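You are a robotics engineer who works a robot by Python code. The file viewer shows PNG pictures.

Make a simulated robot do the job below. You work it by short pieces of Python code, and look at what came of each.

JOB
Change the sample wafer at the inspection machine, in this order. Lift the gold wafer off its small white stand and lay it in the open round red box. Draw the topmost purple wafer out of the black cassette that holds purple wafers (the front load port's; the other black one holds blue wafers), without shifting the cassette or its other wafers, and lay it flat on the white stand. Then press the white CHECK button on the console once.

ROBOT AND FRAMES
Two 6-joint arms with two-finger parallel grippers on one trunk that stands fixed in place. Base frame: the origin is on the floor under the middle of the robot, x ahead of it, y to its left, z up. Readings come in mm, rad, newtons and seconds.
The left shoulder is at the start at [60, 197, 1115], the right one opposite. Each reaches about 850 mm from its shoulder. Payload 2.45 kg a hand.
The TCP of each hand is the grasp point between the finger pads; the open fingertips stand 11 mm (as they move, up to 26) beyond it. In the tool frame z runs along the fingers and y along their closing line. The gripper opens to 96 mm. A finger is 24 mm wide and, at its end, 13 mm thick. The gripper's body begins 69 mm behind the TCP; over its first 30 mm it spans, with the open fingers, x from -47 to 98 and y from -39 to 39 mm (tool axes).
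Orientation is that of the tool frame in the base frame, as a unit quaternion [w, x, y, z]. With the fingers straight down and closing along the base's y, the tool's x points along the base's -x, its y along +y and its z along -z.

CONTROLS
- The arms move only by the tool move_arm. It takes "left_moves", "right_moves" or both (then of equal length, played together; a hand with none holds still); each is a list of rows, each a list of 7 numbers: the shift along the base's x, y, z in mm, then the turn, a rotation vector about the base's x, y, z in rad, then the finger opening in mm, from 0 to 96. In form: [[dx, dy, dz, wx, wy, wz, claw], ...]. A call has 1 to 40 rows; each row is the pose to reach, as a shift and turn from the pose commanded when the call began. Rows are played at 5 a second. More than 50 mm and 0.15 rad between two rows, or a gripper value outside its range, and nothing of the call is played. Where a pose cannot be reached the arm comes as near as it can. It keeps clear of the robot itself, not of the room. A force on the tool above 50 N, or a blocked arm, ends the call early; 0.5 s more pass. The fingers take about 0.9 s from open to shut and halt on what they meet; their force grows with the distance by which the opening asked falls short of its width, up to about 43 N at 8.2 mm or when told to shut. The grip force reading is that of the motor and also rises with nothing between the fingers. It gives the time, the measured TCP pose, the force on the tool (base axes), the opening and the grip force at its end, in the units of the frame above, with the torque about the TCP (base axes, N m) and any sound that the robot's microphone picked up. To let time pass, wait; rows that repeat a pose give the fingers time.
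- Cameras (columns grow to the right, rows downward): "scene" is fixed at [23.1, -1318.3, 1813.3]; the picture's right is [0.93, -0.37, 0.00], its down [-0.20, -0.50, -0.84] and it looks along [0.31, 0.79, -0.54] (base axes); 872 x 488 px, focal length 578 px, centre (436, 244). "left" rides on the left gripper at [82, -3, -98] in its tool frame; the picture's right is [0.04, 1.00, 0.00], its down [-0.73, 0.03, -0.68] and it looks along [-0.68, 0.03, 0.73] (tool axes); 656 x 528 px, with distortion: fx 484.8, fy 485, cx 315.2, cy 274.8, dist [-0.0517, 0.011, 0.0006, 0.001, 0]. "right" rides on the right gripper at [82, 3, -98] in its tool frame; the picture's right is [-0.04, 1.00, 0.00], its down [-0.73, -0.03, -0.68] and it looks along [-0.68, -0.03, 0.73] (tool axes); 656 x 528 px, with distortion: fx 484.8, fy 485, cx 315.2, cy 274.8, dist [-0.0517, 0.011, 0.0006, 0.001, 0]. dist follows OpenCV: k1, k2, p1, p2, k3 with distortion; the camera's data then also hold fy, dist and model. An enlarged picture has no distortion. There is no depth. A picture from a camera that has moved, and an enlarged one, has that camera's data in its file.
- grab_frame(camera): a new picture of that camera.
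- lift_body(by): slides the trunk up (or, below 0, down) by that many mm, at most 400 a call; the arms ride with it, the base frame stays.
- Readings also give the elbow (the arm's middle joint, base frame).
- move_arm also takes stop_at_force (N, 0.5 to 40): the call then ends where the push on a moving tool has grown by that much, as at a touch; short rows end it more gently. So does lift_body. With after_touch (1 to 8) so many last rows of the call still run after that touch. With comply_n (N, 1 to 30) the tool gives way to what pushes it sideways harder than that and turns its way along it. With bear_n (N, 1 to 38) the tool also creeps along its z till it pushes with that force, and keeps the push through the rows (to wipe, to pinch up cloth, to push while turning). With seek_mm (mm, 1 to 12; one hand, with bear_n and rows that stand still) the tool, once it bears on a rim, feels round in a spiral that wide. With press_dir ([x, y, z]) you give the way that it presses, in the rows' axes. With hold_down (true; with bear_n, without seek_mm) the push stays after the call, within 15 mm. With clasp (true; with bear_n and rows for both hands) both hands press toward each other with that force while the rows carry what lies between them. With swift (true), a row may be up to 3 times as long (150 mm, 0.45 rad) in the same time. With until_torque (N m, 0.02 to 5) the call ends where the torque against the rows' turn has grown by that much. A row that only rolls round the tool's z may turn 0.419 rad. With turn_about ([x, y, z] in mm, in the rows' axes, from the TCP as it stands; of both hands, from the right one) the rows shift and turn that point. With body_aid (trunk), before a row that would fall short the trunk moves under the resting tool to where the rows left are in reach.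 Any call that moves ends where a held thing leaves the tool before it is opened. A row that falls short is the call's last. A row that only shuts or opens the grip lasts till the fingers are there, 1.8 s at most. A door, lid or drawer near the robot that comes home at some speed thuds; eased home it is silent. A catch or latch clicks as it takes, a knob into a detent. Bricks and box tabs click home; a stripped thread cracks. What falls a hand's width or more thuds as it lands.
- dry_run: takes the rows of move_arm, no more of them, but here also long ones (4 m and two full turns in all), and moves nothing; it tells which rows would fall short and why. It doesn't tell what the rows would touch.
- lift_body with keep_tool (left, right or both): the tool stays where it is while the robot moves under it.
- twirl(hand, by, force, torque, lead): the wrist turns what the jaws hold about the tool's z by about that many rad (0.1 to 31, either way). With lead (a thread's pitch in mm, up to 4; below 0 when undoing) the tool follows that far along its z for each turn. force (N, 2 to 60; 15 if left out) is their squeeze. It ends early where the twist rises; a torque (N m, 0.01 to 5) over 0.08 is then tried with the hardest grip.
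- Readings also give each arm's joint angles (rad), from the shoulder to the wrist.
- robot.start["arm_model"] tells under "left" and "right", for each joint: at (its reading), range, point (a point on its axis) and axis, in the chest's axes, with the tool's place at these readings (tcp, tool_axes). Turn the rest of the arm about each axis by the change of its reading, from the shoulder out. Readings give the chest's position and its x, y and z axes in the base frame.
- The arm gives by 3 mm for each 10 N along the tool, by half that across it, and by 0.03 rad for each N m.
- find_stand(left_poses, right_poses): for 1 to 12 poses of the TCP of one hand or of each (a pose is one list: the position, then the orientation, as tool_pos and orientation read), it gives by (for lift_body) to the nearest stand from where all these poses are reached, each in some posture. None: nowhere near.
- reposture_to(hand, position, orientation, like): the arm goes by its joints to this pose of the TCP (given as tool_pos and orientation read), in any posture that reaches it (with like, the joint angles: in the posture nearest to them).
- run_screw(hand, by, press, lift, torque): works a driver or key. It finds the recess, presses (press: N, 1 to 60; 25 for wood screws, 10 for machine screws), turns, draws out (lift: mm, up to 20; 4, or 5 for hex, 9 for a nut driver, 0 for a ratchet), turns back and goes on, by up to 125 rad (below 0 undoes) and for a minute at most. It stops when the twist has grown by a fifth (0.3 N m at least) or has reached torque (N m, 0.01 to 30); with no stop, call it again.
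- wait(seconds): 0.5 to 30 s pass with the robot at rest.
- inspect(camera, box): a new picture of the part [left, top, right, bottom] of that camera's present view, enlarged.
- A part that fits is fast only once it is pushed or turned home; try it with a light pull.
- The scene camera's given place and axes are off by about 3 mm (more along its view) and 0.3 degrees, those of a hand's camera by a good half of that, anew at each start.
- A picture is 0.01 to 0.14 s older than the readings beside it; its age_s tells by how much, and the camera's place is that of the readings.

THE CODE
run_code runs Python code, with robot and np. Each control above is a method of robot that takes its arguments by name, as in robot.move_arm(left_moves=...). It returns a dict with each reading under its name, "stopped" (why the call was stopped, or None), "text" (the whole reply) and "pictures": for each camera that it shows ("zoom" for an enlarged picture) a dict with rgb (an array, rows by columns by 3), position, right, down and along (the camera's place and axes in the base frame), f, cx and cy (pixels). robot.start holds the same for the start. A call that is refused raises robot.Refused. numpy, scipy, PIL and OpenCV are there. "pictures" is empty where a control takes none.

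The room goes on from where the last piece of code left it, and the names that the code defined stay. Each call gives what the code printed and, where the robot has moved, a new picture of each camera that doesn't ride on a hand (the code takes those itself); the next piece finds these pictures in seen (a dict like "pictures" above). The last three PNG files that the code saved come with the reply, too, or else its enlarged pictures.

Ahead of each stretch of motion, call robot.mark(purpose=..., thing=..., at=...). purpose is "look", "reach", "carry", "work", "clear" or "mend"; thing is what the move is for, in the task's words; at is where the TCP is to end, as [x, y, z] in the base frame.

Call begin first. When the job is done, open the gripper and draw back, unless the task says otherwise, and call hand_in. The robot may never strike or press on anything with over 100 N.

Request:
begin()

```text
The code runs in /workdir/runs/start0.
time: 0.0
left_tool_pos: [300.1, -52.9, 1329.1]
left_orientation: [0.0, 0.0, 1.0, -0.001]
left_wrist_force: [-0.6, -0.4, 0.0]
left_moment: [0.0, -0.02, 0.02]
left_width: 96.0
left_grip_force: 0.1
left_joint angles: [-1.014, 0.414, 0.0, 1.164, -0.19, 1.857, 0.988]
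left_elbow: [149.3, 162.3, 1437.0]
right_tool_pos: [300.0, -319.0, 1359.5]
right_orientation: [0.001, -0.001, 1.0, 0.0]
right_wrist_force: [-0.1, 1.1, -0.1]
right_moment: [-0.05, 0.0, 0.01]
right_width: 96.0
right_grip_force: 0.0
right_joint angles: [-0.187, -0.119, 0.0, 1.285, -0.382, 2.012, 0.028]
right_elbow: [57.8, -311.9, 1431.9]
trunk travel left (down, up): [-590.0, 0.0]
chest position: [-0.2, 0.2, 1112.4]
chest axes: [[1.0, 0.0, -0.0003], [0.0, 1.0, 0.0], [0.0003, 0.0, 1.0]]
at 0 s; pictures: scene
```

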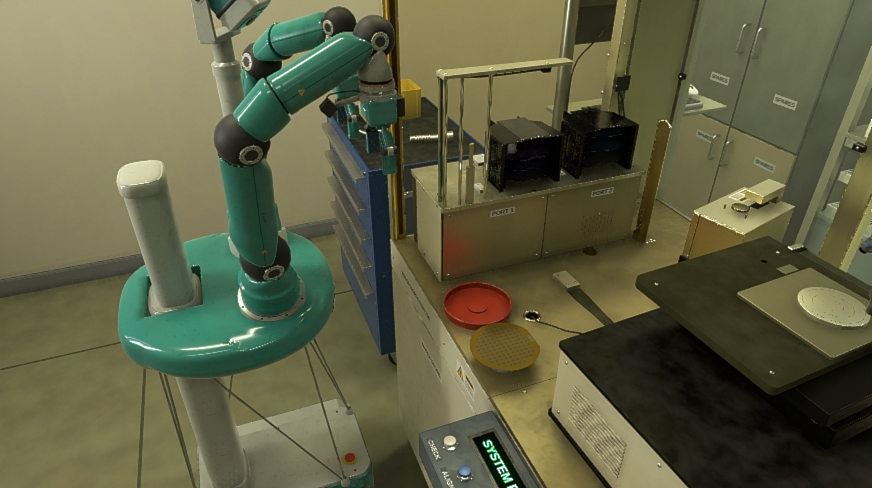

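```python
from PIL import Image
import json
print(robot.start.keys())
print(robot.start['arm_model'])
print({k:v for k,v in robot.start['pictures']['scene'].items() if k!='rgb'})
def save(p,name): Image.fromarray(p['rgb']).save(name)
for c in ['left','right']:
    r=robot.grab_frame(camera=c); p=r['pictures'][c]; save(p,c+'.png'); print({k:v for k,v in p.items() if k!='rgb'})
r=robot.inspect(camera='scene',box=[420,50,680,230]); save(r['pictures']['zoom'],'z1.png'); print({k:v for k,v in r['pictures']['zoom'].items() if k!='rgb'})
```

```text
dict_keys(['stopped', 'text', 'time', 'left_tool_pos', 'left_orientation', 'left_wrist_force', 'left_moment', 'left_width', 'left_grip_force', 'left_joint angles', 'left_elbow', 'right_tool_pos', 'right_orientation', 'right_wrist_force', 'right_moment', 'right_width', 'right_grip_force', 'right_joint angles', 'right_elbow', 'trunk travel left (down, up)', 'chest position', 'chest axes', 'pictures', 'arm_model'])
{'left': {'at': [-1.01491, 0.41364, 0.0, 1.16466, -0.18954, 1.85686, 0.98733], 'range': [[-2.25147, 2.25147], [-1.46608, 2.05949], [0.0, 0.0], [0.03491, 2.56563], [-2.86234, 2.86234], [-2.00713, 2.00713], [-3.00197, 3.00197]], 'point': [[59.7, 143.0, -147.0], [59.7, 197.2, 1.5], [80.9, 196.6, 99.7], [147.7, 164.2, 324.8], [196.0, 103.1, 384.1], [298.3, -52.2, 439.3], [298.4, -52.3, 369.3]], 'axis': [[-0.0003, 0.3429, 0.9394], [0.8495, 0.4957, -0.1807], [0.0, 0.0, 0.0], [0.8495, 0.4957, -0.1807], [-0.5276, 0.8005, -0.2844], [0.835, 0.5503, 0.0], [-0.0012, 0.0019, 1.0]], 'slides': [False, False, False, False, False, False, False], 'tcp': [298.6, -52.6, 217.7], 'tool_axes': [[-1.0, 0.0006, -0.0012], [0.0006, 1.0, -0.0019], [0.0012, -0.0019, -1.0]]}, 'right': {'at': [-0.18658, -0.11938, 0.0, 1.28509, -0.38223, 2.01167, 0.02775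], 'range': [[-2.25147, 2.25147], [-1.46608, 2.05949], [0.0, 0.0], [0.03491, 2.56563], [-2.86234, 2.86234], [-2.00713, 2.00713], [-3.00197, 3.00197]], 'point': [[59.7, -142.9, -147.0], [59.7, -197.2, 1.5], [47.9, -233.4, 94.4], [55.0, -313.4, 317.5], [123.7, -324.7, 386.3], [298.8, -319.9, 469.5], [299.0, -319.9, 399.5]], 'axis': [[0.0003, 0.3429, -0.9394], [-0.1856, 0.9231, 0.3369], [0.0, 0.0, 0.0], [-0.1856, 0.9231, 0.3369], [0.903, 0.025, 0.429], [-0.0277, 0.9996, 0.0], [0.0025, 0.0, -1.0]], 'slides': [False, False, False, False, False, False, False], 'tcp': [299.3, -319.9, 247.9], 'tool_axes': [[-1.0, 0.0, -0.0025], [0.0, 1.0, 0.0], [0.0025, 0.0, -1.0]]}}
{'position': array([   23.1, -1318.3,  1813.3]), 'right': array([ 0.93  , -0.3677,  0.    ]), 'down': array([-0.1969, -0.498 , -0.8445]), 'along': array([ 0.3105,  0.7854, -0.5355]), 'f': 577.9, 'cx': 436.0, 'cy': 244.0, 'age_s': 0.096}
{'position': array([ 219. ,  -56.6, 1428.5]), 'right': array([-3.790e-02,  9.993e-01, -9.000e-04]), 'down': array([0.732 , 0.0284, 0.6808]), 'along': array([ 0.6803,  0.0251, -0.7325]), 'f': 484.8, 'cx': 315.2, 'cy': 274.8, 'fy': 485.0, 'dist': array([-0.0517,  0.011 ,  0.0006,  0.001 ,  0.    ]), 'model': 'radial', 'age_s': 0.092}
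{'position': array([ 218.9, -317.3, 1457.4]), 'right': array([3.870e-02, 9.993e-01, 5.000e-04]), 'down': array([ 0.7326, -0.0287,  0.68  ]), 'along': array([ 0.6795, -0.026 , -0.7332]), 'f': 484.8, 'cx': 315.2, 'cy': 274.8, 'fy': 485.0, 'dist': array([-0.0517,  0.011 ,  0.0006,  0.001 ,  0.    ]), 'model': 'radial', 'age_s': 0.11}
{'position': array([   23.1, -1318.3,  1813.3]), 'right': array([ 0.93  , -0.3677,  0.    ]), 'down': array([-0.1969, -0.498 , -0.8445]), 'along': array([ 0.3105,  0.7854, -0.5355]), 'f': 1566.7, 'cx': 126.9, 'cy': 526.0, 'age_s': 0.096}
at 0 s; pictures: left.png, right.png, z1.png
```

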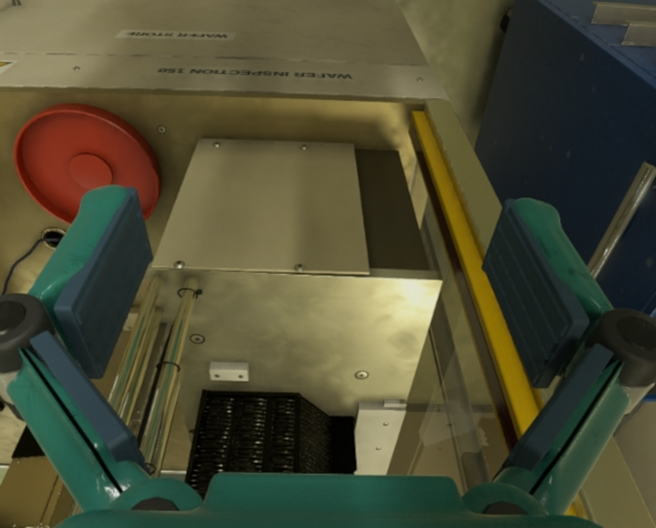

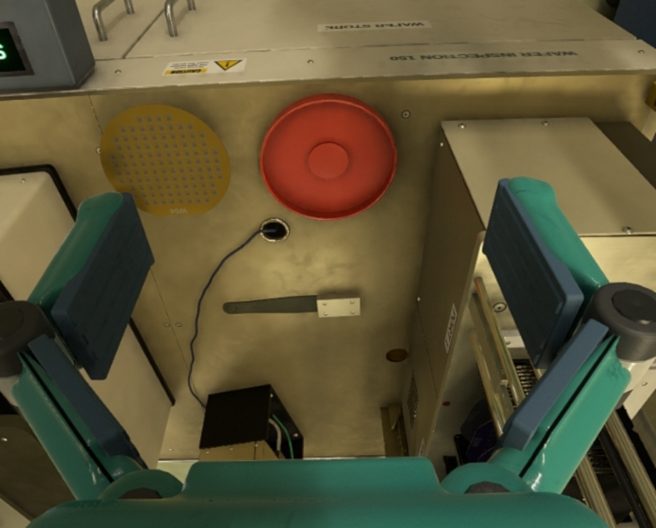

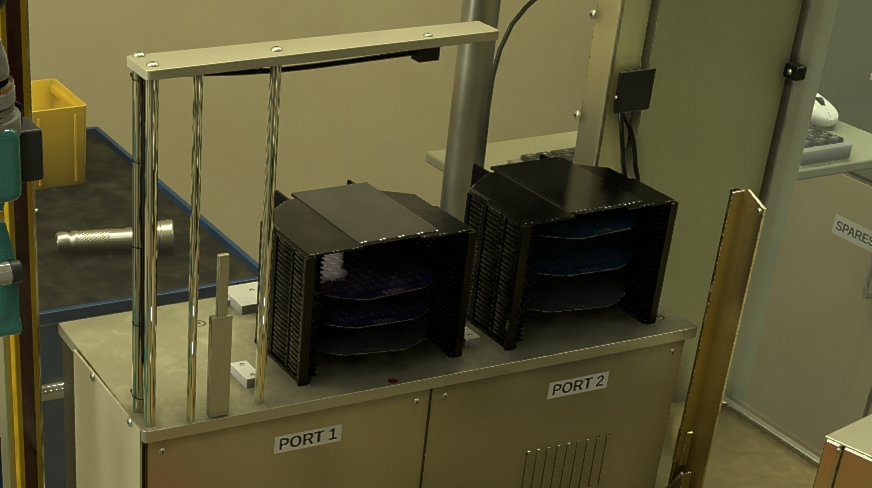

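```python
P={}
def zoom(cam,box,name,gamma=1.0):
    r=robot.inspect(camera=cam,box=box); p=r['pictures']['zoom']; P[name]=p
    im=p['rgb'].astype(float)/255
    Image.fromarray((im**gamma*255).astype(np.uint8)).save(name+'.png'); return p
zoom('scene',[465,105,610,200],'zc',0.5)
zoom('scene',[425,270,600,385],'zw')
zoom('scene',[400,395,560,488],'zb')
for k in P: print(k,P[k]['rgb'].shape,P[k]['f'],P[k]['cx'],P[k]['cy'])
```

```text
zc (488, 872, 3) 2968.5 -85.4 714.0
zw (488, 872, 3) 2452.2 111.4 -110.3
zb (488, 872, 3) 3032.3 205.1 -792.3
at 0 s; pictures: zc.png, zw.png, zb.png
```

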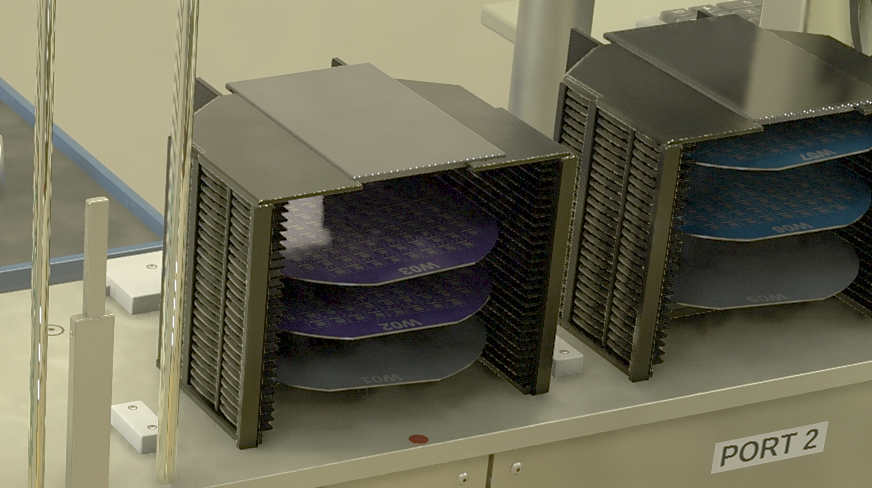

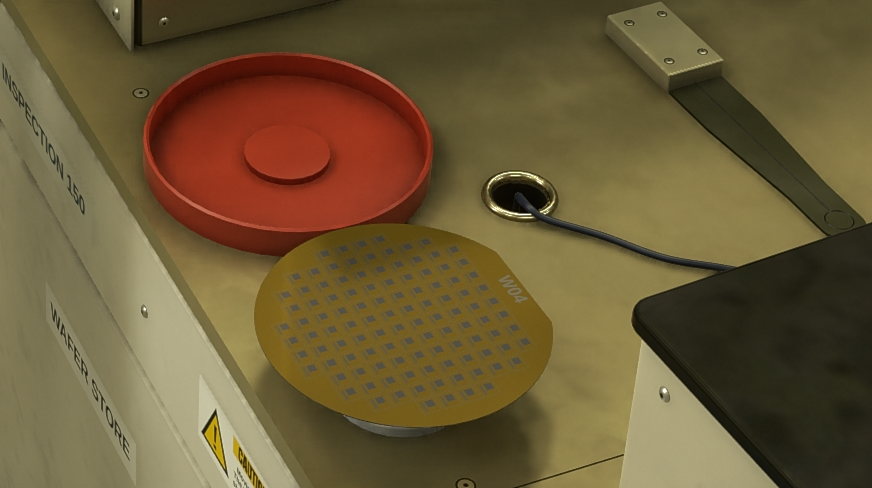

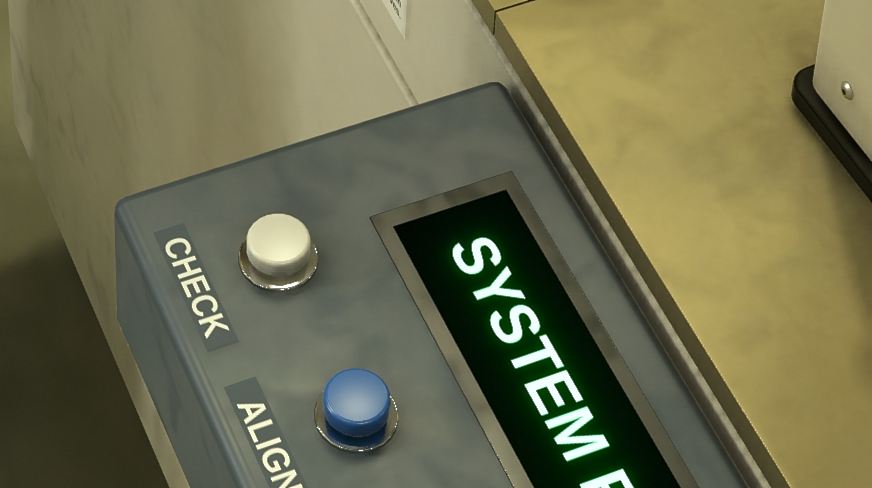

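```python
zoom('right',[80,70,420,260],'rw')
zoom('left',[0,80,260,290],'lw')
zoom('left',[130,260,450,490],'lc',0.6)
for k in P: print(k,P[k]['rgb'].shape,P[k]['f'],P[k]['cx'],P[k]['cy'],P[k]['position'],P[k]['along'])
```

```text
zc (488, 872, 3) 2968.5 -85.4 714.0 [   23.1 -1318.3  1813.3] [ 0.3105  0.7854 -0.5355]
zw (488, 872, 3) 2452.2 111.4 -110.3 [   23.1 -1318.3  1813.3] [ 0.3105  0.7854 -0.5355]
zb (488, 872, 3) 3032.3 205.1 -792.3 [   23.1 -1318.3  1813.3] [ 0.3105  0.7854 -0.5355]
rw (527, 656, 3) 917.8 455.5 475.9 [ 218.9 -317.3 1457.4] [ 0.6795 -0.026  -0.7332]
lw (527, 656, 3) 1178.4 790.3 489.0 [ 219.   -56.6 1428.5] [ 0.6803  0.0251 -0.7325]
lc (527, 656, 3) 978.6 380.6 57.9 [ 219.   -56.6 1428.5] [ 0.6803  0.0251 -0.7325]
at 0 s; pictures: rw.png, lw.png, lc.png
```

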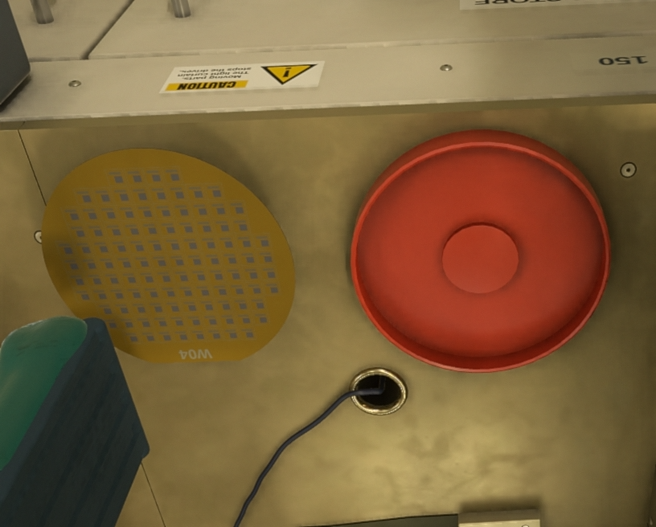

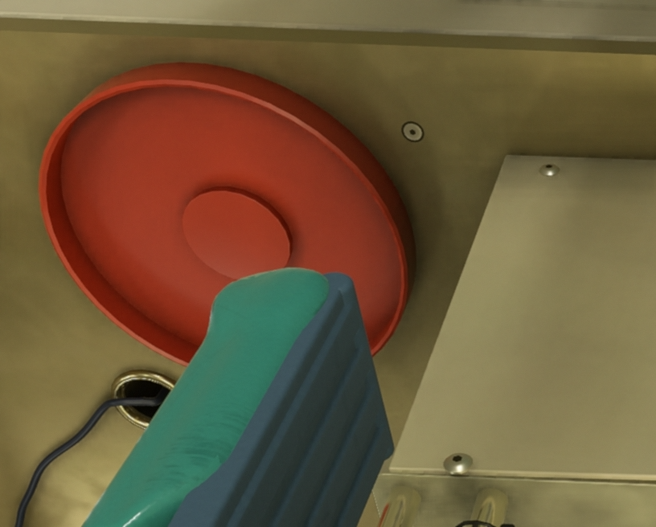

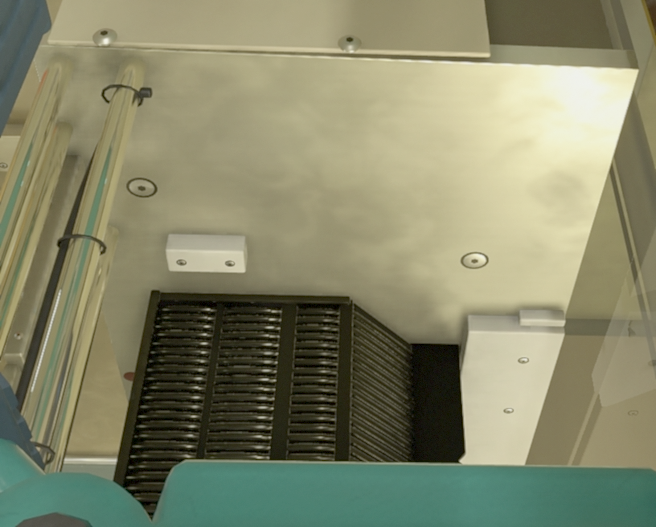

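```python
import cv2
from scipy.spatial.transform import Rotation as Rot
from scipy.optimize import least_squares
np.set_printoptions(precision=1,suppress=True)
P['scene']=robot.start['pictures']['scene']
P['right0']=robot.grab_frame(camera='right')['pictures']['right']
P['left0']=robot.grab_frame(camera='left')['pictures']['left']
def ray(p,u,v):
    if isinstance(p,str): p=P[p]
    if 'dist' in p and p['dist'] is not None:
        K=np.array([[p['f'],0,p['cx']],[0,p['fy'],p['cy']],[0,0,1]])
        x,y=cv2.undistortPoints(np.array([[[u,v]]],float),K,np.array(p['dist'])).ravel()
    else: x=(u-p['cx'])/p['f']; y=(v-p['cy'])/p['f']
    d=p['along']+x*p['right']+y*p['down']
    return np.array(p['position']),d/np.linalg.norm(d)
def proj(p,X):
    if isinstance(p,str): p=P[p]
    X=np.atleast_2d(X)-p['position']
    c=np.stack([X@p['right'],X@p['down'],X@p['along']],1)
    if 'dist' in p and p['dist'] is not None:
        K=np.array([[p['f'],0,p['cx']],[0,p['fy'],p['cy']],[0,0,1]])
        return cv2.projectPoints(c,np.zeros(3),np.zeros(3),K,np.array(p['dist']))[0].reshape(-1,2)
    return np.stack([p['cx']+p['f']*c[:,0]/c[:,2],p['cy']+p['f']*c[:,1]/c[:,2]],1)
def tri(*obs):
    A=np.zeros((3,3));b=np.zeros(3);R=[]
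    for o in obs:
        c,d=ray(*o);M=np.eye(3)-np.outer(d,d);A+=M;b+=M@c;R.append((c,M))
    X=np.linalg.solve(A,b)
    return X,np.array([np.linalg.norm(M@(X-c)) for c,M in R])
def onz(p,u,v,z):
    c,d=ray(p,u,v);return c+d*(z-c[2])/d[2]
def onax(p,u,v,ax,val):
    c,d=ray(p,u,v);return c+d*(val-c[ax])/d[ax]
print('screw',tri(('zw',141,93),('rw',628.5,170),('lw',412.5,131.5)))
print('screw2',tri(('zw',465,485),('rw',40,236.5)))
print('boss',tri(('zw',287,152),('rw',480.5,259),('lw',236,235)))
print('grommet',tri(('zw',520,194),('rw',379,391)))
print('W04',tri(('zw',512,289),('rw',196,354)))
print('wafer c',tri(('zw',403,322),('rw',168,256)))
print('reddot',tri(('zc',418,439),('lc',128,376),('right0',447,403)))
print('blk screw',tri(('zc',132,410),('lc',230,263)),tri(('zc',145,424),('lc',181,262)))
```

```text
screw (array([ 473.6, -221.4,  915.5]), array([2.3, 4.6, 2.4]))
screw2 (array([ 493.7, -590.2,  930.6]), array([2.1, 2.1]))
boss (array([ 527.2, -314.2,  922.9]), array([2.2, 4.6, 2.5]))
grommet (array([ 638.5, -390.2,  913.9]), array([3.4, 3.4]))
W04 (array([ 566.8, -501.9,  959.3]), array([2., 2.]))
wafer c (array([ 499.5, -503.5,  957.8]), array([5.7, 5.7]))
reddot (array([ 740.4, -180.3, 1137.3]), array([2.1, 4.3, 5.7]))
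blk screw (array([ 616.6, -115.1, 1147.3]), array([1.6, 1.6])) (array([ 612.7, -137.9, 1150.5]), array([1.2, 1.2]))
at 0 s; pictures: none, as the robot has not moved
```

```python
zoom('right',[390,250,656,528],'rc',0.55)
zoom('right',[380,90,656,320],'rp',0.8)
zoom('scene',[400,140,620,290],'zp',0.8)
```

```text
at 0 s; pictures: rc.png, rp.png, zp.png
```

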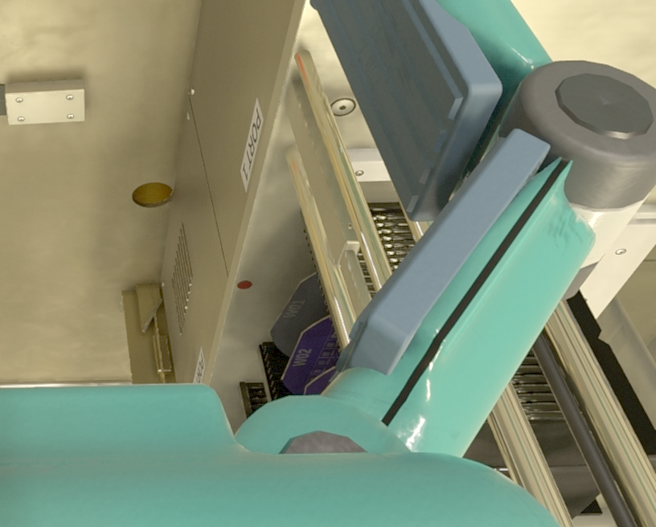

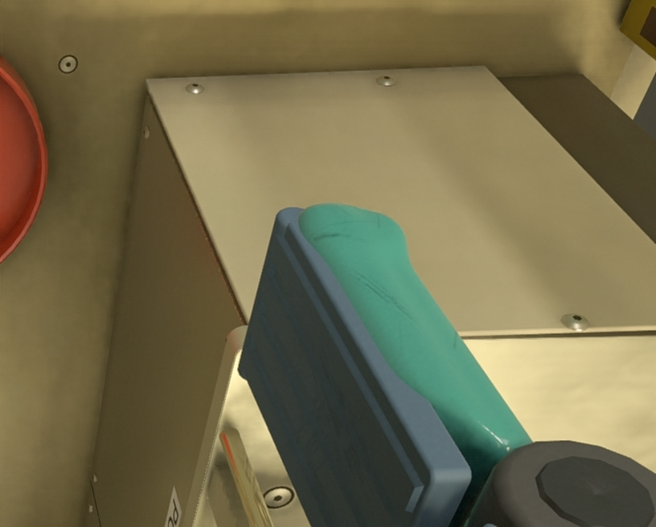

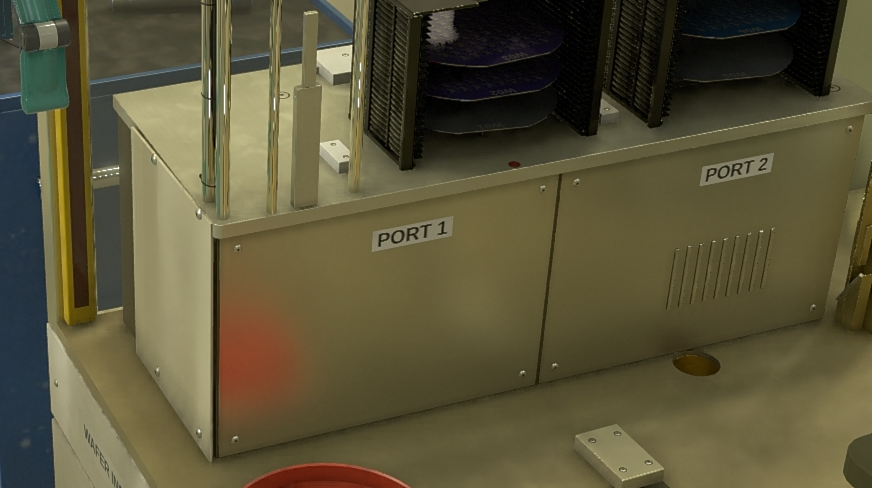

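```python
camof={k:'scene' for k in ['zc','zw','zb','zp','scene']}
camof.update({k:'right' for k in ['rw','rc','rp','right0']}); camof.update({k:'left' for k in ['lw','lc','left0']})
obs={
'screw':[('zw',141,93),('rw',628.5,170),('lw',412.5,131.5)],
'boss':[('zw',287,152),('rw',480.5,259),('lw',236,235)],
'grom':[('zw',520,195),('rw',379,391)],
'W04':[('zw',512,289),('rw',196,354)],
'dot':[('zc',418,439),('rc',245,285)],
's1':[('zp',199,433),('rp',195,88.5),('lw',549.5,170)],
's2':[('zp',157,372),('rp',386,81),('left0',304,147)],
's3':[('zp',198,213),('lw',458,464)],
's4':[('zp',154,159),('rp',574,321),('lc',349,44)],
'cr':[('zp',114,95),('lc',637,69)],
'ts':[('zc',52,330),('lc',474,260)],
'tf':[('lc',142,187),('rc',343,106)],
'yh':[('zp',696,363),('rc',152,194)],
'b1':[('zw',629,22),('rc',69,98)],
'b4':[('zw',702,51),('rc',21,118)],
'p1':[('zp',412,234),('rc',251,145)],
'fs':[('zw',144,311),('rw',446,68),('left0',77,68)],
'W02':[('zc',398,326),('rc',301,358)],
'W01':[('zc',381,379),('rc',294,309)],
'k1':[('zc',132,410),('lc',230,263)],
'k2':[('zc',145,424),('lc',181,262),('rc',359,172)],
}
def corr(p,e):
    # e: rot (cam axes, rad), shift (cam axes, mm)
    B=np.stack([p['right'],p['down'],p['along']],1)
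    B2=B@Rot.from_rotvec(e[:3]).as_matrix()
    q=dict(p);q['right'],q['down'],q['along']=B2.T;q['position']=np.array(p['position'])+B@e[3:];return q
names=['scene','right','left']
sig={'scene':np.r_[[0.004]*3,2.5,2.5,4],'right':np.r_[[0.0025]*3,1.3,1.3,2],'left':np.r_[[0.0025]*3,1.3,1.3,2]}
def ba():
    def res(x,out=False):
        E={n:x[6*i:6*i+6]*sig[n] for i,n in enumerate(names)}
        Q={k:corr(P[k],E[camof[k]]) for k in camof}
        r=list(x);pts={}
        for k,o in obs.items():
            X,d=tri(*[(Q[a],u,v) for a,u,v in o]);pts[k]=(X,d)
            for a,u,v in o:
                c,dd=ray(Q[a],u,v);w=(X-c);r+=list((w-dd*(w@dd))/0.5)
        return (E,Q,pts) if out else np.array(r)
    s=least_squares(res,np.zeros(18),loss='soft_l1',f_scale=2);print(s.x.reshape(3,6))
    return res(s.x,True)
E,Q,pts=ba()
for k in pts:print(k,*pts[k])
```

```text
[[ 0.  -0.9 -0.   0.3 -0.6 -0.1]
 [-1.6 -0.4  0.9  0.2  0.9 -0.3]
 [ 0.8  0.4  0.8 -0.2 -1.5  0.4]]
screw [ 471.6 -220.4  917.9] [0.1 0.2 0.1]
boss [ 525.1 -312.9  925.1] [0.4 0.3 0.4]
grom [ 635.8 -390.2  918.7] [0.4 0.4]
W04 [ 564.8 -501.1  963.5] [0.4 0.4]
dot [ 738.6 -178.5 1138.6] [0.1 0.1]
s1 [ 480.7 -156.5  932.6] [0.1 0.2 0.2]
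s2 [480.7 -59.1 932.3] [0.3 0.3 0.3]
s3 [ 480.1 -156.6 1135.6] [0.1 0.1]
s4 [ 480.4  -59.5 1134.9] [0.2 0.6 0.3]
cr [ 487.8   57.7 1138.3] [0.4 0.4]
ts [ 619.8    4.7 1138.6] [0.2 0.2]
tf [ 567.5 -152.3 1139.5] [0.1 0.1]
yh [ 930.6 -197.6  916.8] [0.4 0.4]
b1 [ 772.6 -281.9  932.6] [0.2 0.2]
b4 [ 798.2 -323.5  931.3] [0.3 0.3]
p1 [ 652. -178. 1093.] [0.2 0.2]
fs [ 429.7 -330.6  849.4] [0.3 0.5 0.3]
W02 [ 735.  -155.8 1191.5] [0.6 0.6]
W01 [ 729.1 -154.  1162.3] [0.2 0.2]
k1 [ 611.4 -114.4 1148.6] [0.4 0.4]
k2 [ 607.8 -137.4 1151.5] [0.4 0.5 0.8]
at 0 s; pictures: none, as the robot has not moved
```

```python
def zq(cam,box,name,g=1.0):
    zoom(cam,box,name,g); Q[name]=corr(P[name],E[cam])
zq('scene',[432,275,522,335],'zbox',0.8)
zq('right',[252,86,405,226],'rbox',0.8)
zq('right',[92,96,238,222],'rwaf',0.8)
```

```text
at 0 s; pictures: zbox.png, rbox.png, rwaf.png
```

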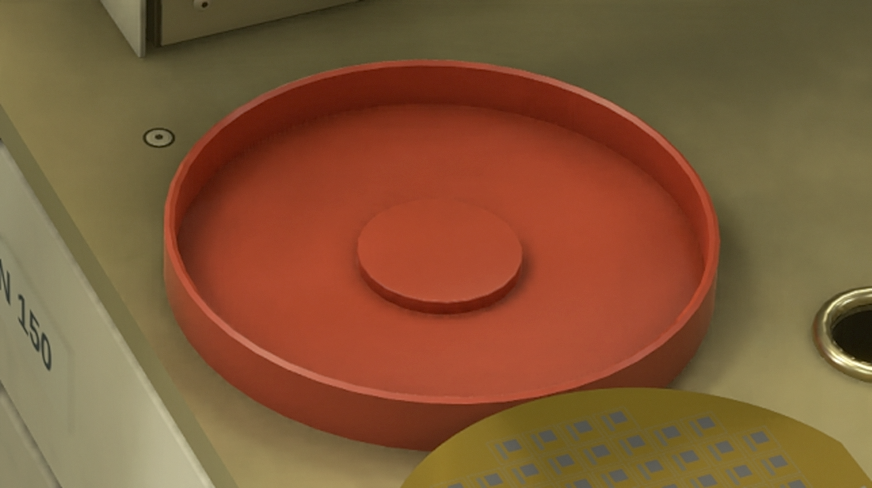

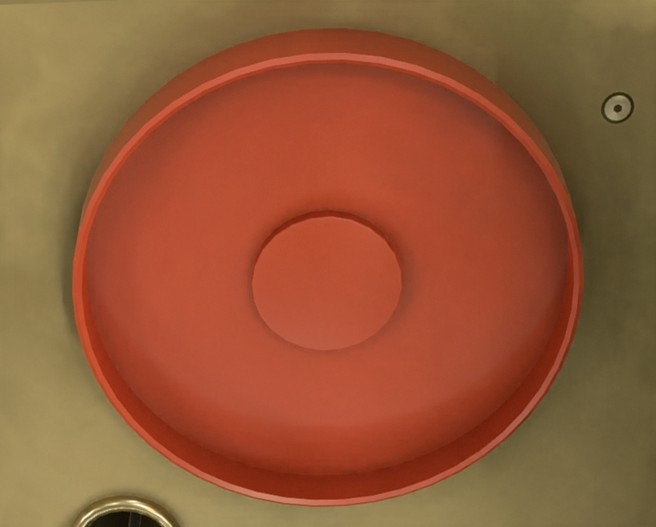

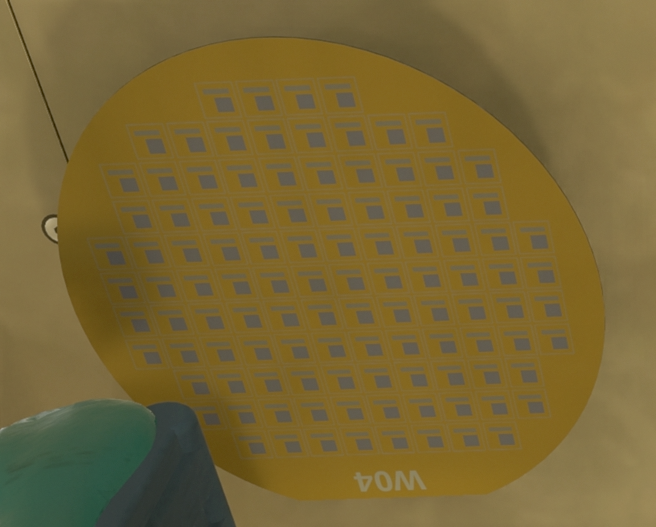

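```python
def fitc(o,x0,fix={}):
    def full(x):
        x=x.copy()
        for k,v in fix.items():x[k]=v
        return x
    def res(x):
        x=full(x);return [np.linalg.norm(onz(Q[n],u,v,x[2])[:2]-x[:2])-x[3] for n,l in o.items() for u,v in l]
    s=least_squares(res,np.array(x0,float));return full(s.x),np.round(np.std(s.fun),2)
print('rim out',fitc({'zbox':[(164,232),(430,59),(719,240),(440,404),(300,82),(600,100),(250,353),(640,361)],'rbox':[(328,53),(73,290),(582,280),(325,506),(150,118),(520,124),(130,433),(520,432)]},[525,-313,938,85]))
print('rim in',fitc({'zbox':[(173,232),(430,66),(710,240),(440,397),(250,344)],'rbox':[(328,61),(82,290),(573,280),(325,499)]},[525,-313,938,85]))
print('floor',fitc({'zbox':[(430,104),(300,124),(600,140),(680,200),(200,195)],'rbox':[(325,476),(200,447),(450,446),(120,385)]},[525,-313,920,82]))
print('boss',fitc({'zbox':[(358,250),(522,250),(440,302),(440,198)],'rbox':[(253,285),(402,283),(327,217),(327,350)]},[525,-313,925,25]))
print('gold',fitc({'zw':[(254,315),(390,224),(553,335),(415,428),(300,246),(300,388),(510,403),(470,240)],'rwaf':[(275,37),(58,215),(605,320),(130,82),(450,86),(550,181),(100,346),(570,429),(250,483)]},[498,-503,960,75]))
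zq('scene',[462,315,548,380],'zwaf',0.8)
zq('scene',[482,112,570,196],'zc2',0.45)
zq('right',[450,385,530,465],'rc2',0.45)
```

```text
rim out (array([ 526. , -312.9,  935. ,   83.6]), np.float64(0.86))
rim in (array([ 525.5, -312.9,  935.3,   80.5]), np.float64(0.38))
floor (array([ 526.7, -313.6,  920.3,   81. ]), np.float64(0.57))
boss (array([ 525.9, -312.6,  925.4,   24.9]), np.float64(0.18))
gold (array([ 501.6, -501.7,  963.3,   75. ]), np.float64(0.67))
at 0 s; pictures: zwaf.png, zc2.png, rc2.png
```

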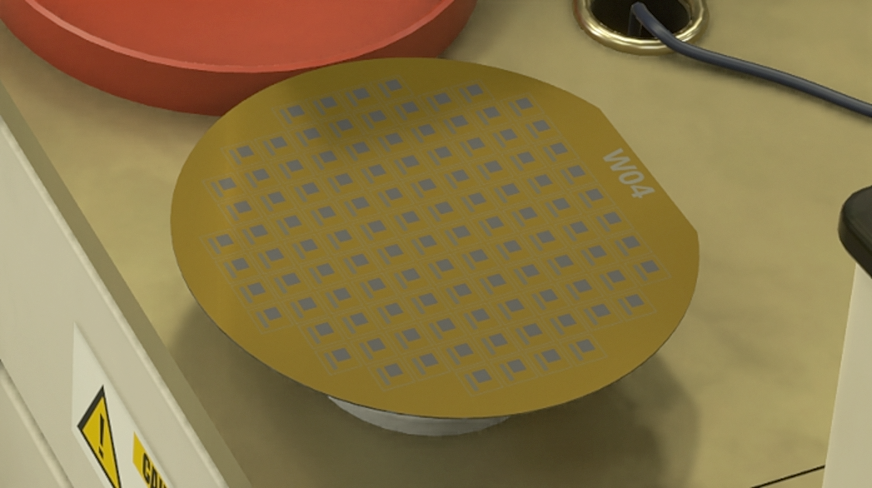

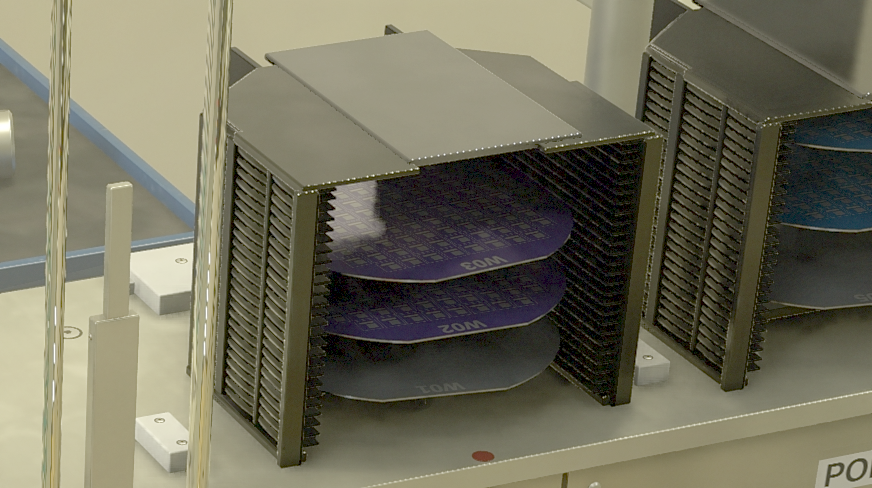

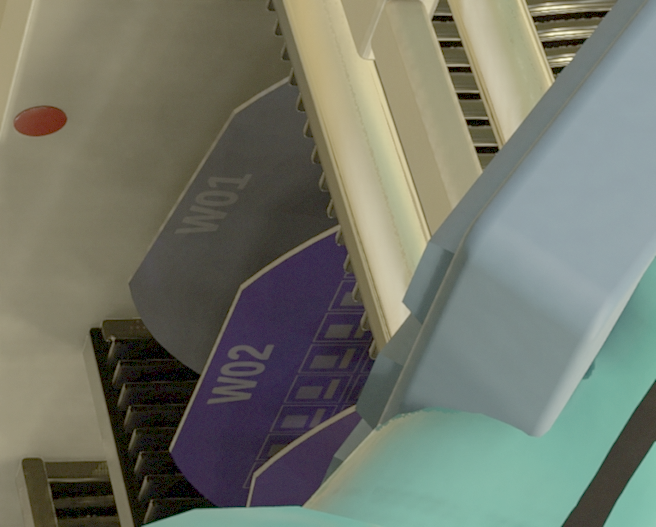

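```python
def T(*o): return tri(*[(Q[a],u,v) for a,u,v in o])
print('W01 flat',T(('zc2',382,402),('rc2',235,112)),T(('zc2',511,389),('rc2',130,285)))
print('W02 flat',T(('zc2',411,342),('rc2',241,287)),T(('zc2',533,322),('rc2',170,451)))
print('W03 flat',T(('zc2',441,280),('rc2',254,474)))
z=1138.5
print('cass front feet',[onz(Q['zc2'],u,v,z) for u,v in [(280,467),(300,464),(613,405),(630,403),(213,395)]])
print('cass lc',[onz(Q['lc'],u,v,z) for u,v in [(151,291),(351,297),(413,344),(458,345)]])
print('poles',[onz(Q['zp'],u,v,z) for u,v in [(223,217),(207,199),(272,211),(305,207),(355,190)]])
print('port corners',[onz(Q['zp'],u,v,z) for u,v in [(217,226),(114,95),(870,103)]])
print('W03 flat2',onz(Q['zc2'],553,252,1220))
print('W03',fitc({'zc2':[(335,272),(370,279),(410,281),(441,280),(553,252),(568,236),(572,218),(565,203)]},[720,-90,1220,75],{2:1220,3:75}))
print('W02',fitc({'zc2':[(330,335),(370,341),(411,342),(533,322),(556,305),(565,283),(561,270)]},[720,-90,1191,75],{2:1191.4,3:75}))
print('cass top',[onax(Q['zc2'],u,v,1,yy) for u,v,yy in [(303,188,-150),(660,133,-160)]])
print('bar',[onax(Q['scene'],u,v,1,-180) for u,v in [(443,76),(573,62)]])
print('deck edge',[onz(Q['rw'],u,v,917.5) for u,v in [(30,129),(300,116),(650,103),(30,119),(650,93)]])
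print('machine base corner',T(('zb',793,90),('right0',52,165)),'top corner',T(('zw',636,305),('right0',0,280)))
print('stand base',[onz(Q['zwaf'],u,v,917.5) for u,v in [(329,398),(370,425),(437,436),(480,430),(509,416)]])
print('console',T(('zb',497,84),('right0',72,86)))
zq('right',[0,0,130,110],'rcon',0.7)
zq('scene',[520,200,872,488],'zm',0.7)
zq('scene',[300,60,440,190],'zg',0.7)
```

```text
W01 flat (array([ 699.3, -155.5, 1161.7]), array([0.4, 0.4])) (array([ 759.2, -163.7, 1161. ]), array([0.3, 0.3]))
W02 flat (array([ 708.8, -159.5, 1190.1]), array([0.2, 0.2])) (array([ 768.4, -161. , 1189.8]), array([0.4, 0.4]))
W03 flat (array([ 719.4, -162.1, 1218.2]), array([0.5, 0.5]))
cass front feet [array([ 650.9, -155.3, 1138.5]), array([ 660.3, -156. , 1138.5]), array([ 818.6, -156.1, 1138.5]), array([ 826.8, -157.1, 1138.5]), array([ 654.6,  -80.1, 1138.5])]
cass lc [array([ 652.3, -158.7, 1138.5]), array([ 654.1,  -55.8, 1138.5]), array([ 698.4,  -20.9, 1138.5]), array([ 698.6,    3.9, 1138.5])]
poles [array([ 493.1, -174.4, 1138.5]), array([ 492.5, -143.5, 1138.5]), array([ 530.9, -179.3, 1138.5]), array([ 556.6, -182.6, 1138.5]), array([ 603.5, -171.8, 1138.5])]
port corners [array([ 483.8, -185.6, 1138.5]), array([ 488.2,   57.9, 1138.5]), array([1070.6, -189.9, 1138.5])]
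W03 flat2 [ 777.9 -156.4 1220. ]
W03 (array([ 737.8,  -93. , 1220. ,   75. ]), np.float64(0.48))
W02 (array([ 736.8,  -94.1, 1191.4,   75. ]), np.float64(0.68))
cass top [array([ 656.2, -150. , 1266. ]), array([ 823. , -160. , 1269.6])]
bar [array([ 485.3, -180. , 1458.8]), array([ 807.5, -180. , 1456.4])]
deck edge [array([ 431.4, -578.9,  917.5]), array([ 430.3, -416.9,  917.5]), array([ 431.2, -211.1,  917.5]), array([ 425.5, -576.8,  917.5]), array([ 425.5, -211.7,  917.5])]
machine base corner (array([ 517. , -664.3,  919.9]), array([0.1, 0.1])) top corner (array([ 534. , -654.5, 1100.3]), array([10., 10.]))
stand base [array([ 466.1, -510.5,  917.5]), array([ 472.2, -524.6,  917.5]), array([ 488.1, -535.5,  917.5]), array([ 500.6, -537.9,  917.5]), array([ 511. , -536. ,  917.5])]
console (array([ 422.7, -608.2,  904.3]), array([1.6, 1.6]))
at 0 s; pictures: rcon.png, zm.png, zg.png
```

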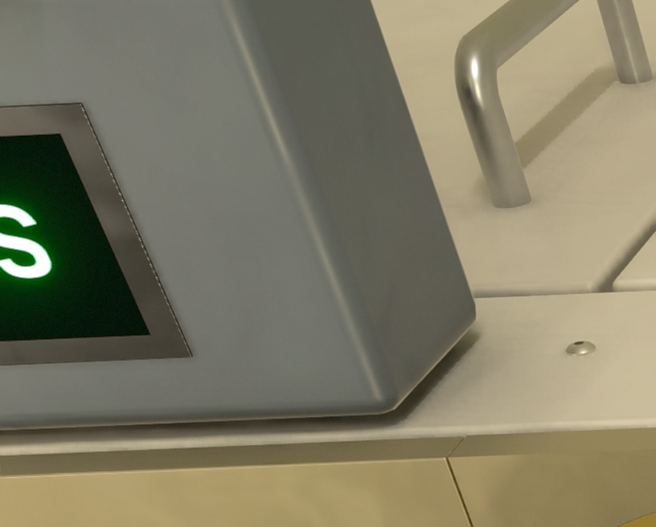

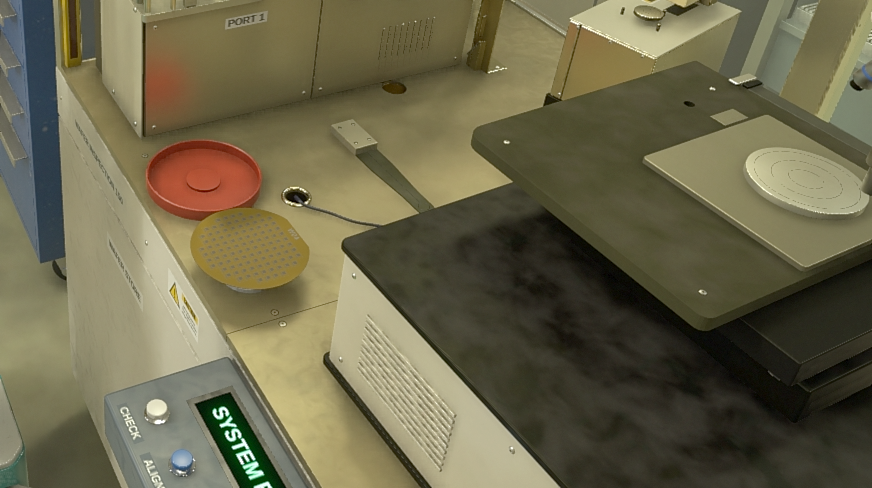

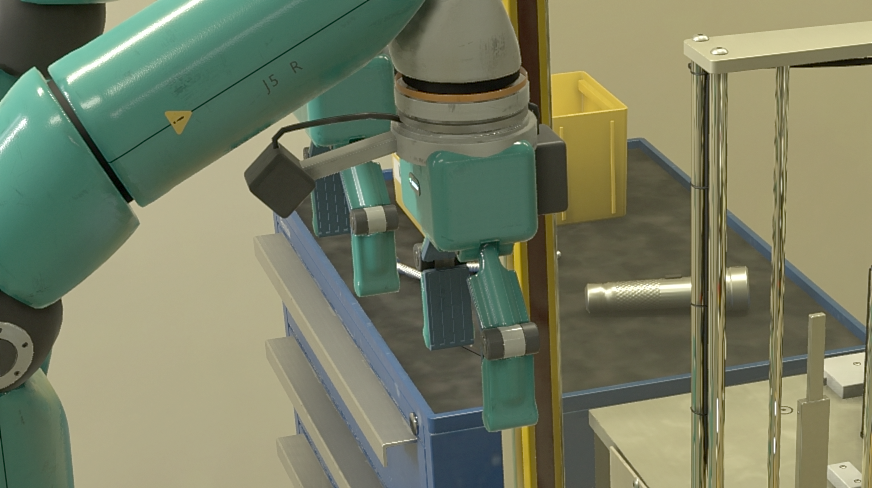

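```python
np.set_printoptions(precision=2,suppress=True,linewidth=160)
M=robot.start['arm_model']['right']
at=np.array(M['at']);rng=np.array(M['range']);pt=np.array(M['point']);ax=np.array(M['axis'])
chest0=np.array(robot.start['chest position'])
act=[0,1,3,4,5,6]
def fk(q,dz=0):
    R=np.eye(3);t=np.zeros(3);J=[]
    for i in range(7):
        J.append(R@pt[i]+t+chest0+[0,0,dz])
        if i==2: continue
        Ri=Rot.from_rotvec(ax[i]/np.linalg.norm(ax[i])*(q[i]-at[i])).as_matrix()
        t=t+R@(pt[i]-Ri@pt[i]);R=R@Ri
    return R@np.array(M['tcp'])+t+chest0+[0,0,dz], R@np.array(M['tool_axes']).T, np.array(J)
def ik(p,R,q0,dz=0):
    def res(x):
        q=np.zeros(7);q[act]=x;a,b,_=fk(q,dz)
        return np.r_[a-p,200*Rot.from_matrix(b@R.T).as_rotvec()]
    s=least_squares(res,np.clip(np.array(q0)[act],rng[act,0]+1e-3,rng[act,1]-1e-3),bounds=(rng[act,0],rng[act,1]))
    q=np.zeros(7);q[act]=s.x;return q,np.linalg.norm(s.fun)
def ori(yaw,pitch=0,roll=0):
    R0=np.array([[0,-1,0],[0,0,-1],[1,0,0]],float).T
    return Rot.from_euler('ZYX',[yaw,pitch,roll],degrees=True).as_matrix()@R0
def quat(R):
    x,y,z,w=Rot.from_matrix(R).as_quat();return [w,x,y,z]
def mat(q): return Rot.from_quat([q[1],q[2],q[3],q[0]]).as_matrix()
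def dirv(yaw,pitch=0): return ori(yaw,pitch)[:,2]
qs=np.array(robot.start['right_joint angles']);print(fk(qs)[0],fk(qs)[2])
G=np.array([501.6,-501.7,963]);B=np.array([525.8,-312.8,925.4]);W=np.array([738,-92,1218.5])
def sols(p,R,dz):
    out=[]
    for j5,j6 in [(0,1),(0,-1),(2,1),(-2,1),(2,-1),(-2,-1)]:
      for j7 in [-1.5,1.5]:
        q,e=ik(p,R,[-0.5,0.5,0,1.5,j5,j6,j7],dz)
        if e<0.5 and not any(np.abs(q-o).max()<0.05 for o in out): out.append(q)
    return out
for dz in [0,-120,-250]:
    for yaw in [-30,0,25]:
        print(dz,'G',yaw,sols(G-87*dirv(yaw),ori(yaw),dz))
        print(dz,'B',yaw,sols(B+[0,0,30]-80*dirv(yaw),ori(yaw,12),dz))
    for yaw in [50,60]:
        print(dz,'W',yaw,sols(np.array([708,-168,1218.5]),ori(yaw),dz))
# finger geometry
p0=np.array(robot.start['right_tool_pos']);R0=mat(robot.start['right_orientation'])
def tool_on(pic,u,v,axis,val,p,R):
    c,d=ray(pic,u,v);c=R.T@(c-p);d=R.T@d;return c+d*(val-c[axis])/d[axis]
for u,v in [(131,193),(154,260),(105,378)]: print(tool_on(Q['right0'],u,v,1,-48,p0,R0))
for u,v in [(500,180),(483,249),(540,366)]: print(tool_on(Q['right0'],u,v,1,48,p0,R0))
```

```text
[ 299.15 -319.52 1360.28] [[  59.5  -142.7   965.4 ]
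 [  59.5  -197.   1113.9 ]
 [  47.74 -233.2  1206.81]
 [  54.93 -313.18 1429.91]
 [ 123.64 -324.44 1498.7 ]
 [ 298.75 -319.55 1581.88]
 [ 298.92 -319.54 1511.88]]
0 G -30 [array([ 0.83,  0.84,  0.  ,  2.47, -0.35, -1.9 , -1.94]), array([0.83, 0.84, 0.  , 2.47, 2.79, 1.9 , 1.21])]
0 B -30 []
0 G 0 [array([ 1.19,  0.73,  0.  ,  2.13, -1.21, -1.47, -1.65]), array([1.19, 0.73, 0.  , 2.13, 1.93, 1.47, 1.49])]
0 B 0 []
0 G 25 [array([ 1.23,  0.84,  0.  ,  1.58, -1.72, -1.51, -1.17]), array([1.23, 0.84, 0.  , 1.58, 1.42, 1.51, 1.98])]
0 B 25 [array([ 0.93,  0.65,  0.  ,  2.26, -1.36, -1.17, -1.66]), array([0.93, 0.65, 0.  , 2.26, 1.78, 1.17, 1.48])]
0 W 50 [array([0.19, 0.69, 0.  , 1.31, 1.54, 0.97, 2.56]), array([ 0.19,  0.69,  0.  ,  1.31, -1.61, -0.97, -0.58])]
0 W 60 [array([0.21, 0.81, 0.  , 1.06, 1.36, 1.17, 2.75]), array([ 0.21,  0.81,  0.  ,  1.06, -1.78, -1.17, -0.39])]
-120 G -30 []
-120 B -30 []
-120 G 0 [array([ 1.15,  0.35,  0.  ,  2.25, -1.2 , -1.36, -1.42]), array([1.15, 0.35, 0.  , 2.25, 1.94, 1.36, 1.72])]
-120 B 0 []
-120 G 25 [array([1.2 , 0.54, 0.  , 1.69, 1.43, 1.51, 2.16]), array([ 1.2 ,  0.54,  0.  ,  1.69, -1.71, -1.51, -0.98])]
-120 B 25 [array([ 0.85,  0.26,  0.  ,  2.34, -1.43, -1.08, -1.33]), array([0.85, 0.26, 0.  , 2.34, 1.71, 1.08, 1.82])]
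-120 W 50 [array([0.11, 0.61, 0.  , 1.06, 1.32, 0.95, 2.98]), array([ 0.11,  0.61,  0.  ,  1.06, -1.82, -0.95, -0.17])]
-120 W 60 [array([ 0.14,  0.78,  0.  ,  0.73, -1.92, -1.2 ,  0.01])]
-250 G -30 [array([ 0.55, -0.13,  0.  ,  2.56, -0.06, -1.03, -1.84])]
-250 B -30 [array([-0.36, -0.  ,  0.  ,  2.55, -2.12,  1.2 ,  0.77]), array([-0.36, -0.  ,  0.  ,  2.55,  1.02, -1.2 , -2.37])]
-250 G 0 [array([ 1.08, -0.01,  0.  ,  2.2 , -1.27, -1.18, -1.03]), array([ 1.08, -0.01,  0.  ,  2.2 ,  1.87,  1.18,  2.11])]
-250 B 0 []
-250 G 25 [array([1.16, 0.29, 0.  , 1.65, 1.43, 1.52, 2.46]), array([ 1.16,  0.29,  0.  ,  1.65, -1.71, -1.52, -0.68])]
-250 B 25 [array([ 0.74, -0.08,  0.  ,  2.23,  1.52,  0.98,  2.34]), array([ 0.74, -0.08,  0.  ,  2.23, -1.62, -0.98, -0.81])]
-250 W 50 []
-250 W 60 []
[ 13.83 -48.     5.32]
[ -8.81 -48.     5.01]
[ -6.23 -48.   -37.43]
[10.36 48.   10.3 ]
[-13.38  48.    10.34]
[ -8.35  48.   -35.77]
at 0 s; pictures: none, as the robot has not moved
```

```python
from scipy.spatial.transform import Slerp
from scipy.interpolate import CubicSpline, PchipInterpolator
S=dict(robot.start)
def cur(): return np.array(S['right_tool_pos'],float),mat(S['right_orientation'])
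def ypr(R): return Rot.from_matrix(R@ori(0).T).as_euler('ZYX',degrees=True)
def show(r):
    global S
    S=r;p,R=cur()
    print('t',r['time'],'pos',p,'ypr',ypr(R),'F',r['right_wrist_force'],'M',r['right_moment'],'w',r['right_width'],'gf',r['right_grip_force'],'stop',r['stopped'],'q',r['right_joint angles'],'chest',r['chest position'])
    for l in r['text'].split('\n'):
        if not l.startswith(('left_','right_','time','chest','trunk')): print('  >',l)
def torows(poses):
    p0,R0=cur()
    return [[*map(float,p-p0),*map(float,Rot.from_matrix(R@R0.T).as_rotvec()),float(w)] for p,R,w in poses]
def ease(n):
    t=np.arange(1,n+1)/n;return 0.5*t+0.5*(3*t*t-2*t**3)
def line(p1,R1,w1,n,w0=None,start=None):
    p0,R0=start or cur();w0=w1 if w0 is None else w0
    sl=Slerp([0,1],Rot.from_matrix([R0,R1]))
    return [(p0+(np.array(p1)-p0)*s,sl(min(s,1)).as_matrix(),w0+(w1-w0)*s) for s in ease(n)]
def check(poses,v=True):
    q=np.array(S['right_joint angles']);dz=S['chest position'][2]-chest0[2]
    rows=np.array([[0]*7]+torows(poses))
    print('max step',np.linalg.norm(np.diff(rows[:,:3],axis=0),axis=1).max(),max((Rot.from_rotvec(a[3:6]).inv()*Rot.from_rotvec(b[3:6])).magnitude() for a,b in zip(rows,rows[1:])))
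    for p,R,w in poses:
        q,e=ik(p,R,q,dz)
        if v: print(p.round(0),q,round(e,1),'wrist',fk(q,dz)[2][5].round(0),'elb',fk(q,dz)[2][3].round(0))
    print(robot.dry_run(right_moves=torows(poses))['text'])
yG=15
pre=G-(75+26+25)*dirv(yG)
poses=line(pre,ori(yG),24,20,w0=96)
check(poses)
a=T(('zb',372,217),('rcon',82,103));b=T(('zb',513,171),('rcon',191,357));print(a,b,T(('zb',394,225),('rcon',61,133)),T(('zb',506,190),('rcon',149,335)),T(('zb',477,257),('rcon',17,242)))
```

```text
max step 28.580692565410914 0.14028783646404433
[ 302. -325. 1348.] [-0.18 -0.16  0.    1.37 -0.41  1.93 -0.02] 0.0 wrist [ 293. -319. 1569.] elb [  42. -315. 1429.]
[ 305. -333. 1334.] [-0.16 -0.2   0.    1.47 -0.44  1.82 -0.07] 0.0 wrist [ 284. -319. 1554.] elb [  27. -317. 1427.]
[ 308. -342. 1318.] [-0.14 -0.26  0.    1.58 -0.47  1.7  -0.13] 0.0 wrist [ 274. -319. 1535.] elb [   9. -318. 1424.]
[ 312. -352. 1299.] [-0.1  -0.32  0.    1.7  -0.5   1.55 -0.2 ] 0.0 wrist [ 262. -321. 1513.] elb [ -10. -316. 1421.]
[ 316. -363. 1279.] [-0.04 -0.38  0.    1.83 -0.53  1.38 -0.29] 0.0 wrist [ 248. -325. 1487.] elb [ -30. -312. 1418.]
[ 321. -375. 1257.] [ 0.05 -0.43  0.    1.96 -0.54  1.18 -0.39] 0.0 wrist [ 234. -331. 1456.] elb [ -49. -301. 1415.]
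[ 325. -387. 1234.] [ 0.17 -0.48  0.    2.09 -0.52  0.95 -0.54] 0.0 wrist [ 219. -339. 1423.] elb [ -63. -285. 1415.]
[ 330. -400. 1210.] [ 0.33 -0.51  0.    2.21 -0.44  0.69 -0.76] 0.0 wrist [ 205. -350. 1386.] elb [ -67. -262. 1419.]
[ 335. -413. 1186.] [ 0.53 -0.51  0.    2.32 -0.17  0.42 -1.19] 0.0 wrist [ 191. -364. 1347.] elb [ -56. -240. 1427.]
[ 340. -427. 1161.] [ 0.73 -0.47  0.    2.41  0.73  0.27 -2.25] 0.0 wrist [ 178. -380. 1305.] elb [ -29. -231. 1437.]
[ 345. -440. 1137.] [ 0.88 -0.38  0.    2.43  1.32  0.38 -3.  ] 11.1 wrist [ 173. -402. 1276.] elb [   1. -243. 1442.]
[ 350. -453. 1112.] [ 0.93 -0.29  0.    2.36  1.23  0.46 -3.  ] 41.2 wrist [ 183. -429. 1270.] elb [  22. -264. 1442.]
[ 355. -466. 1088.] [ 0.96 -0.19  0.    2.27  1.14  0.53 -3.  ] 69.9 wrist [ 196. -457. 1262.] elb [  42. -289. 1437.]
[ 359. -479. 1065.] [ 0.98 -0.09  0.    2.18  1.07  0.59 -3.  ] 96.7 wrist [ 210. -485. 1251.] elb [  62. -315. 1429.]
[ 364. -491. 1044.] [ 1.    0.01  0.    2.07  1.    0.65 -3.  ] 121.2 wrist [ 225. -514. 1238.] elb [  80. -342. 1417.]
[ 368. -502. 1023.] [ 1.01  0.11  0.    1.96  0.94  0.73 -3.  ] 143.2 wrist [ 239. -544. 1223.] elb [  98. -368. 1402.]
[ 371. -512. 1005.] [ 1.03  0.22  0.    1.84  0.9   0.81 -3.  ] 162.4 wrist [ 252. -573. 1207.] elb [ 114. -393. 1382.]
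[ 375. -521.  988.] [ 1.05  0.33  0.    1.71  0.87  0.91 -3.  ] 178.8 wrist [ 263. -605. 1187.] elb [ 129. -417. 1359.]
[ 378. -528.  974.] [ 1.09  0.46  0.    1.54  0.87  1.06 -3.  ] 191.9 wrist [ 270. -644. 1162.] elb [ 143. -445. 1326.]
[ 380. -534.  963.] [ 1.27  1.47  0.    0.03  1.39  1.97 -3.  ] 156.6 wrist [ 244. -770.  961.] elb [ 160. -498. 1002.]
right hand would fall short: row 11, 12, 13, 14, 15, 16, 17, 18, 19, 20 (row 11: joint 6 at its end (1 is at the shoulder); short by 9.0 mm and 0.035 rad; another posture of the arm reaches the last pose; with body_aid the robot looks for a place from which the rows are in reach)
(array([ 351.02, -647.58,  903.31]), array([0.09, 0.09])) (array([ 408.74, -647.86,  903.69]), array([0.29, 0.29])) (array([ 356.69, -654.77,  904.62]), array([0.18, 0.18])) (array([ 402.42, -655.34,  904.5 ]), array([0.61, 0.61])) (array([ 379.81, -677.82,  903.46]), array([0.67, 0.67]))
at 0 s; pictures: scene
```

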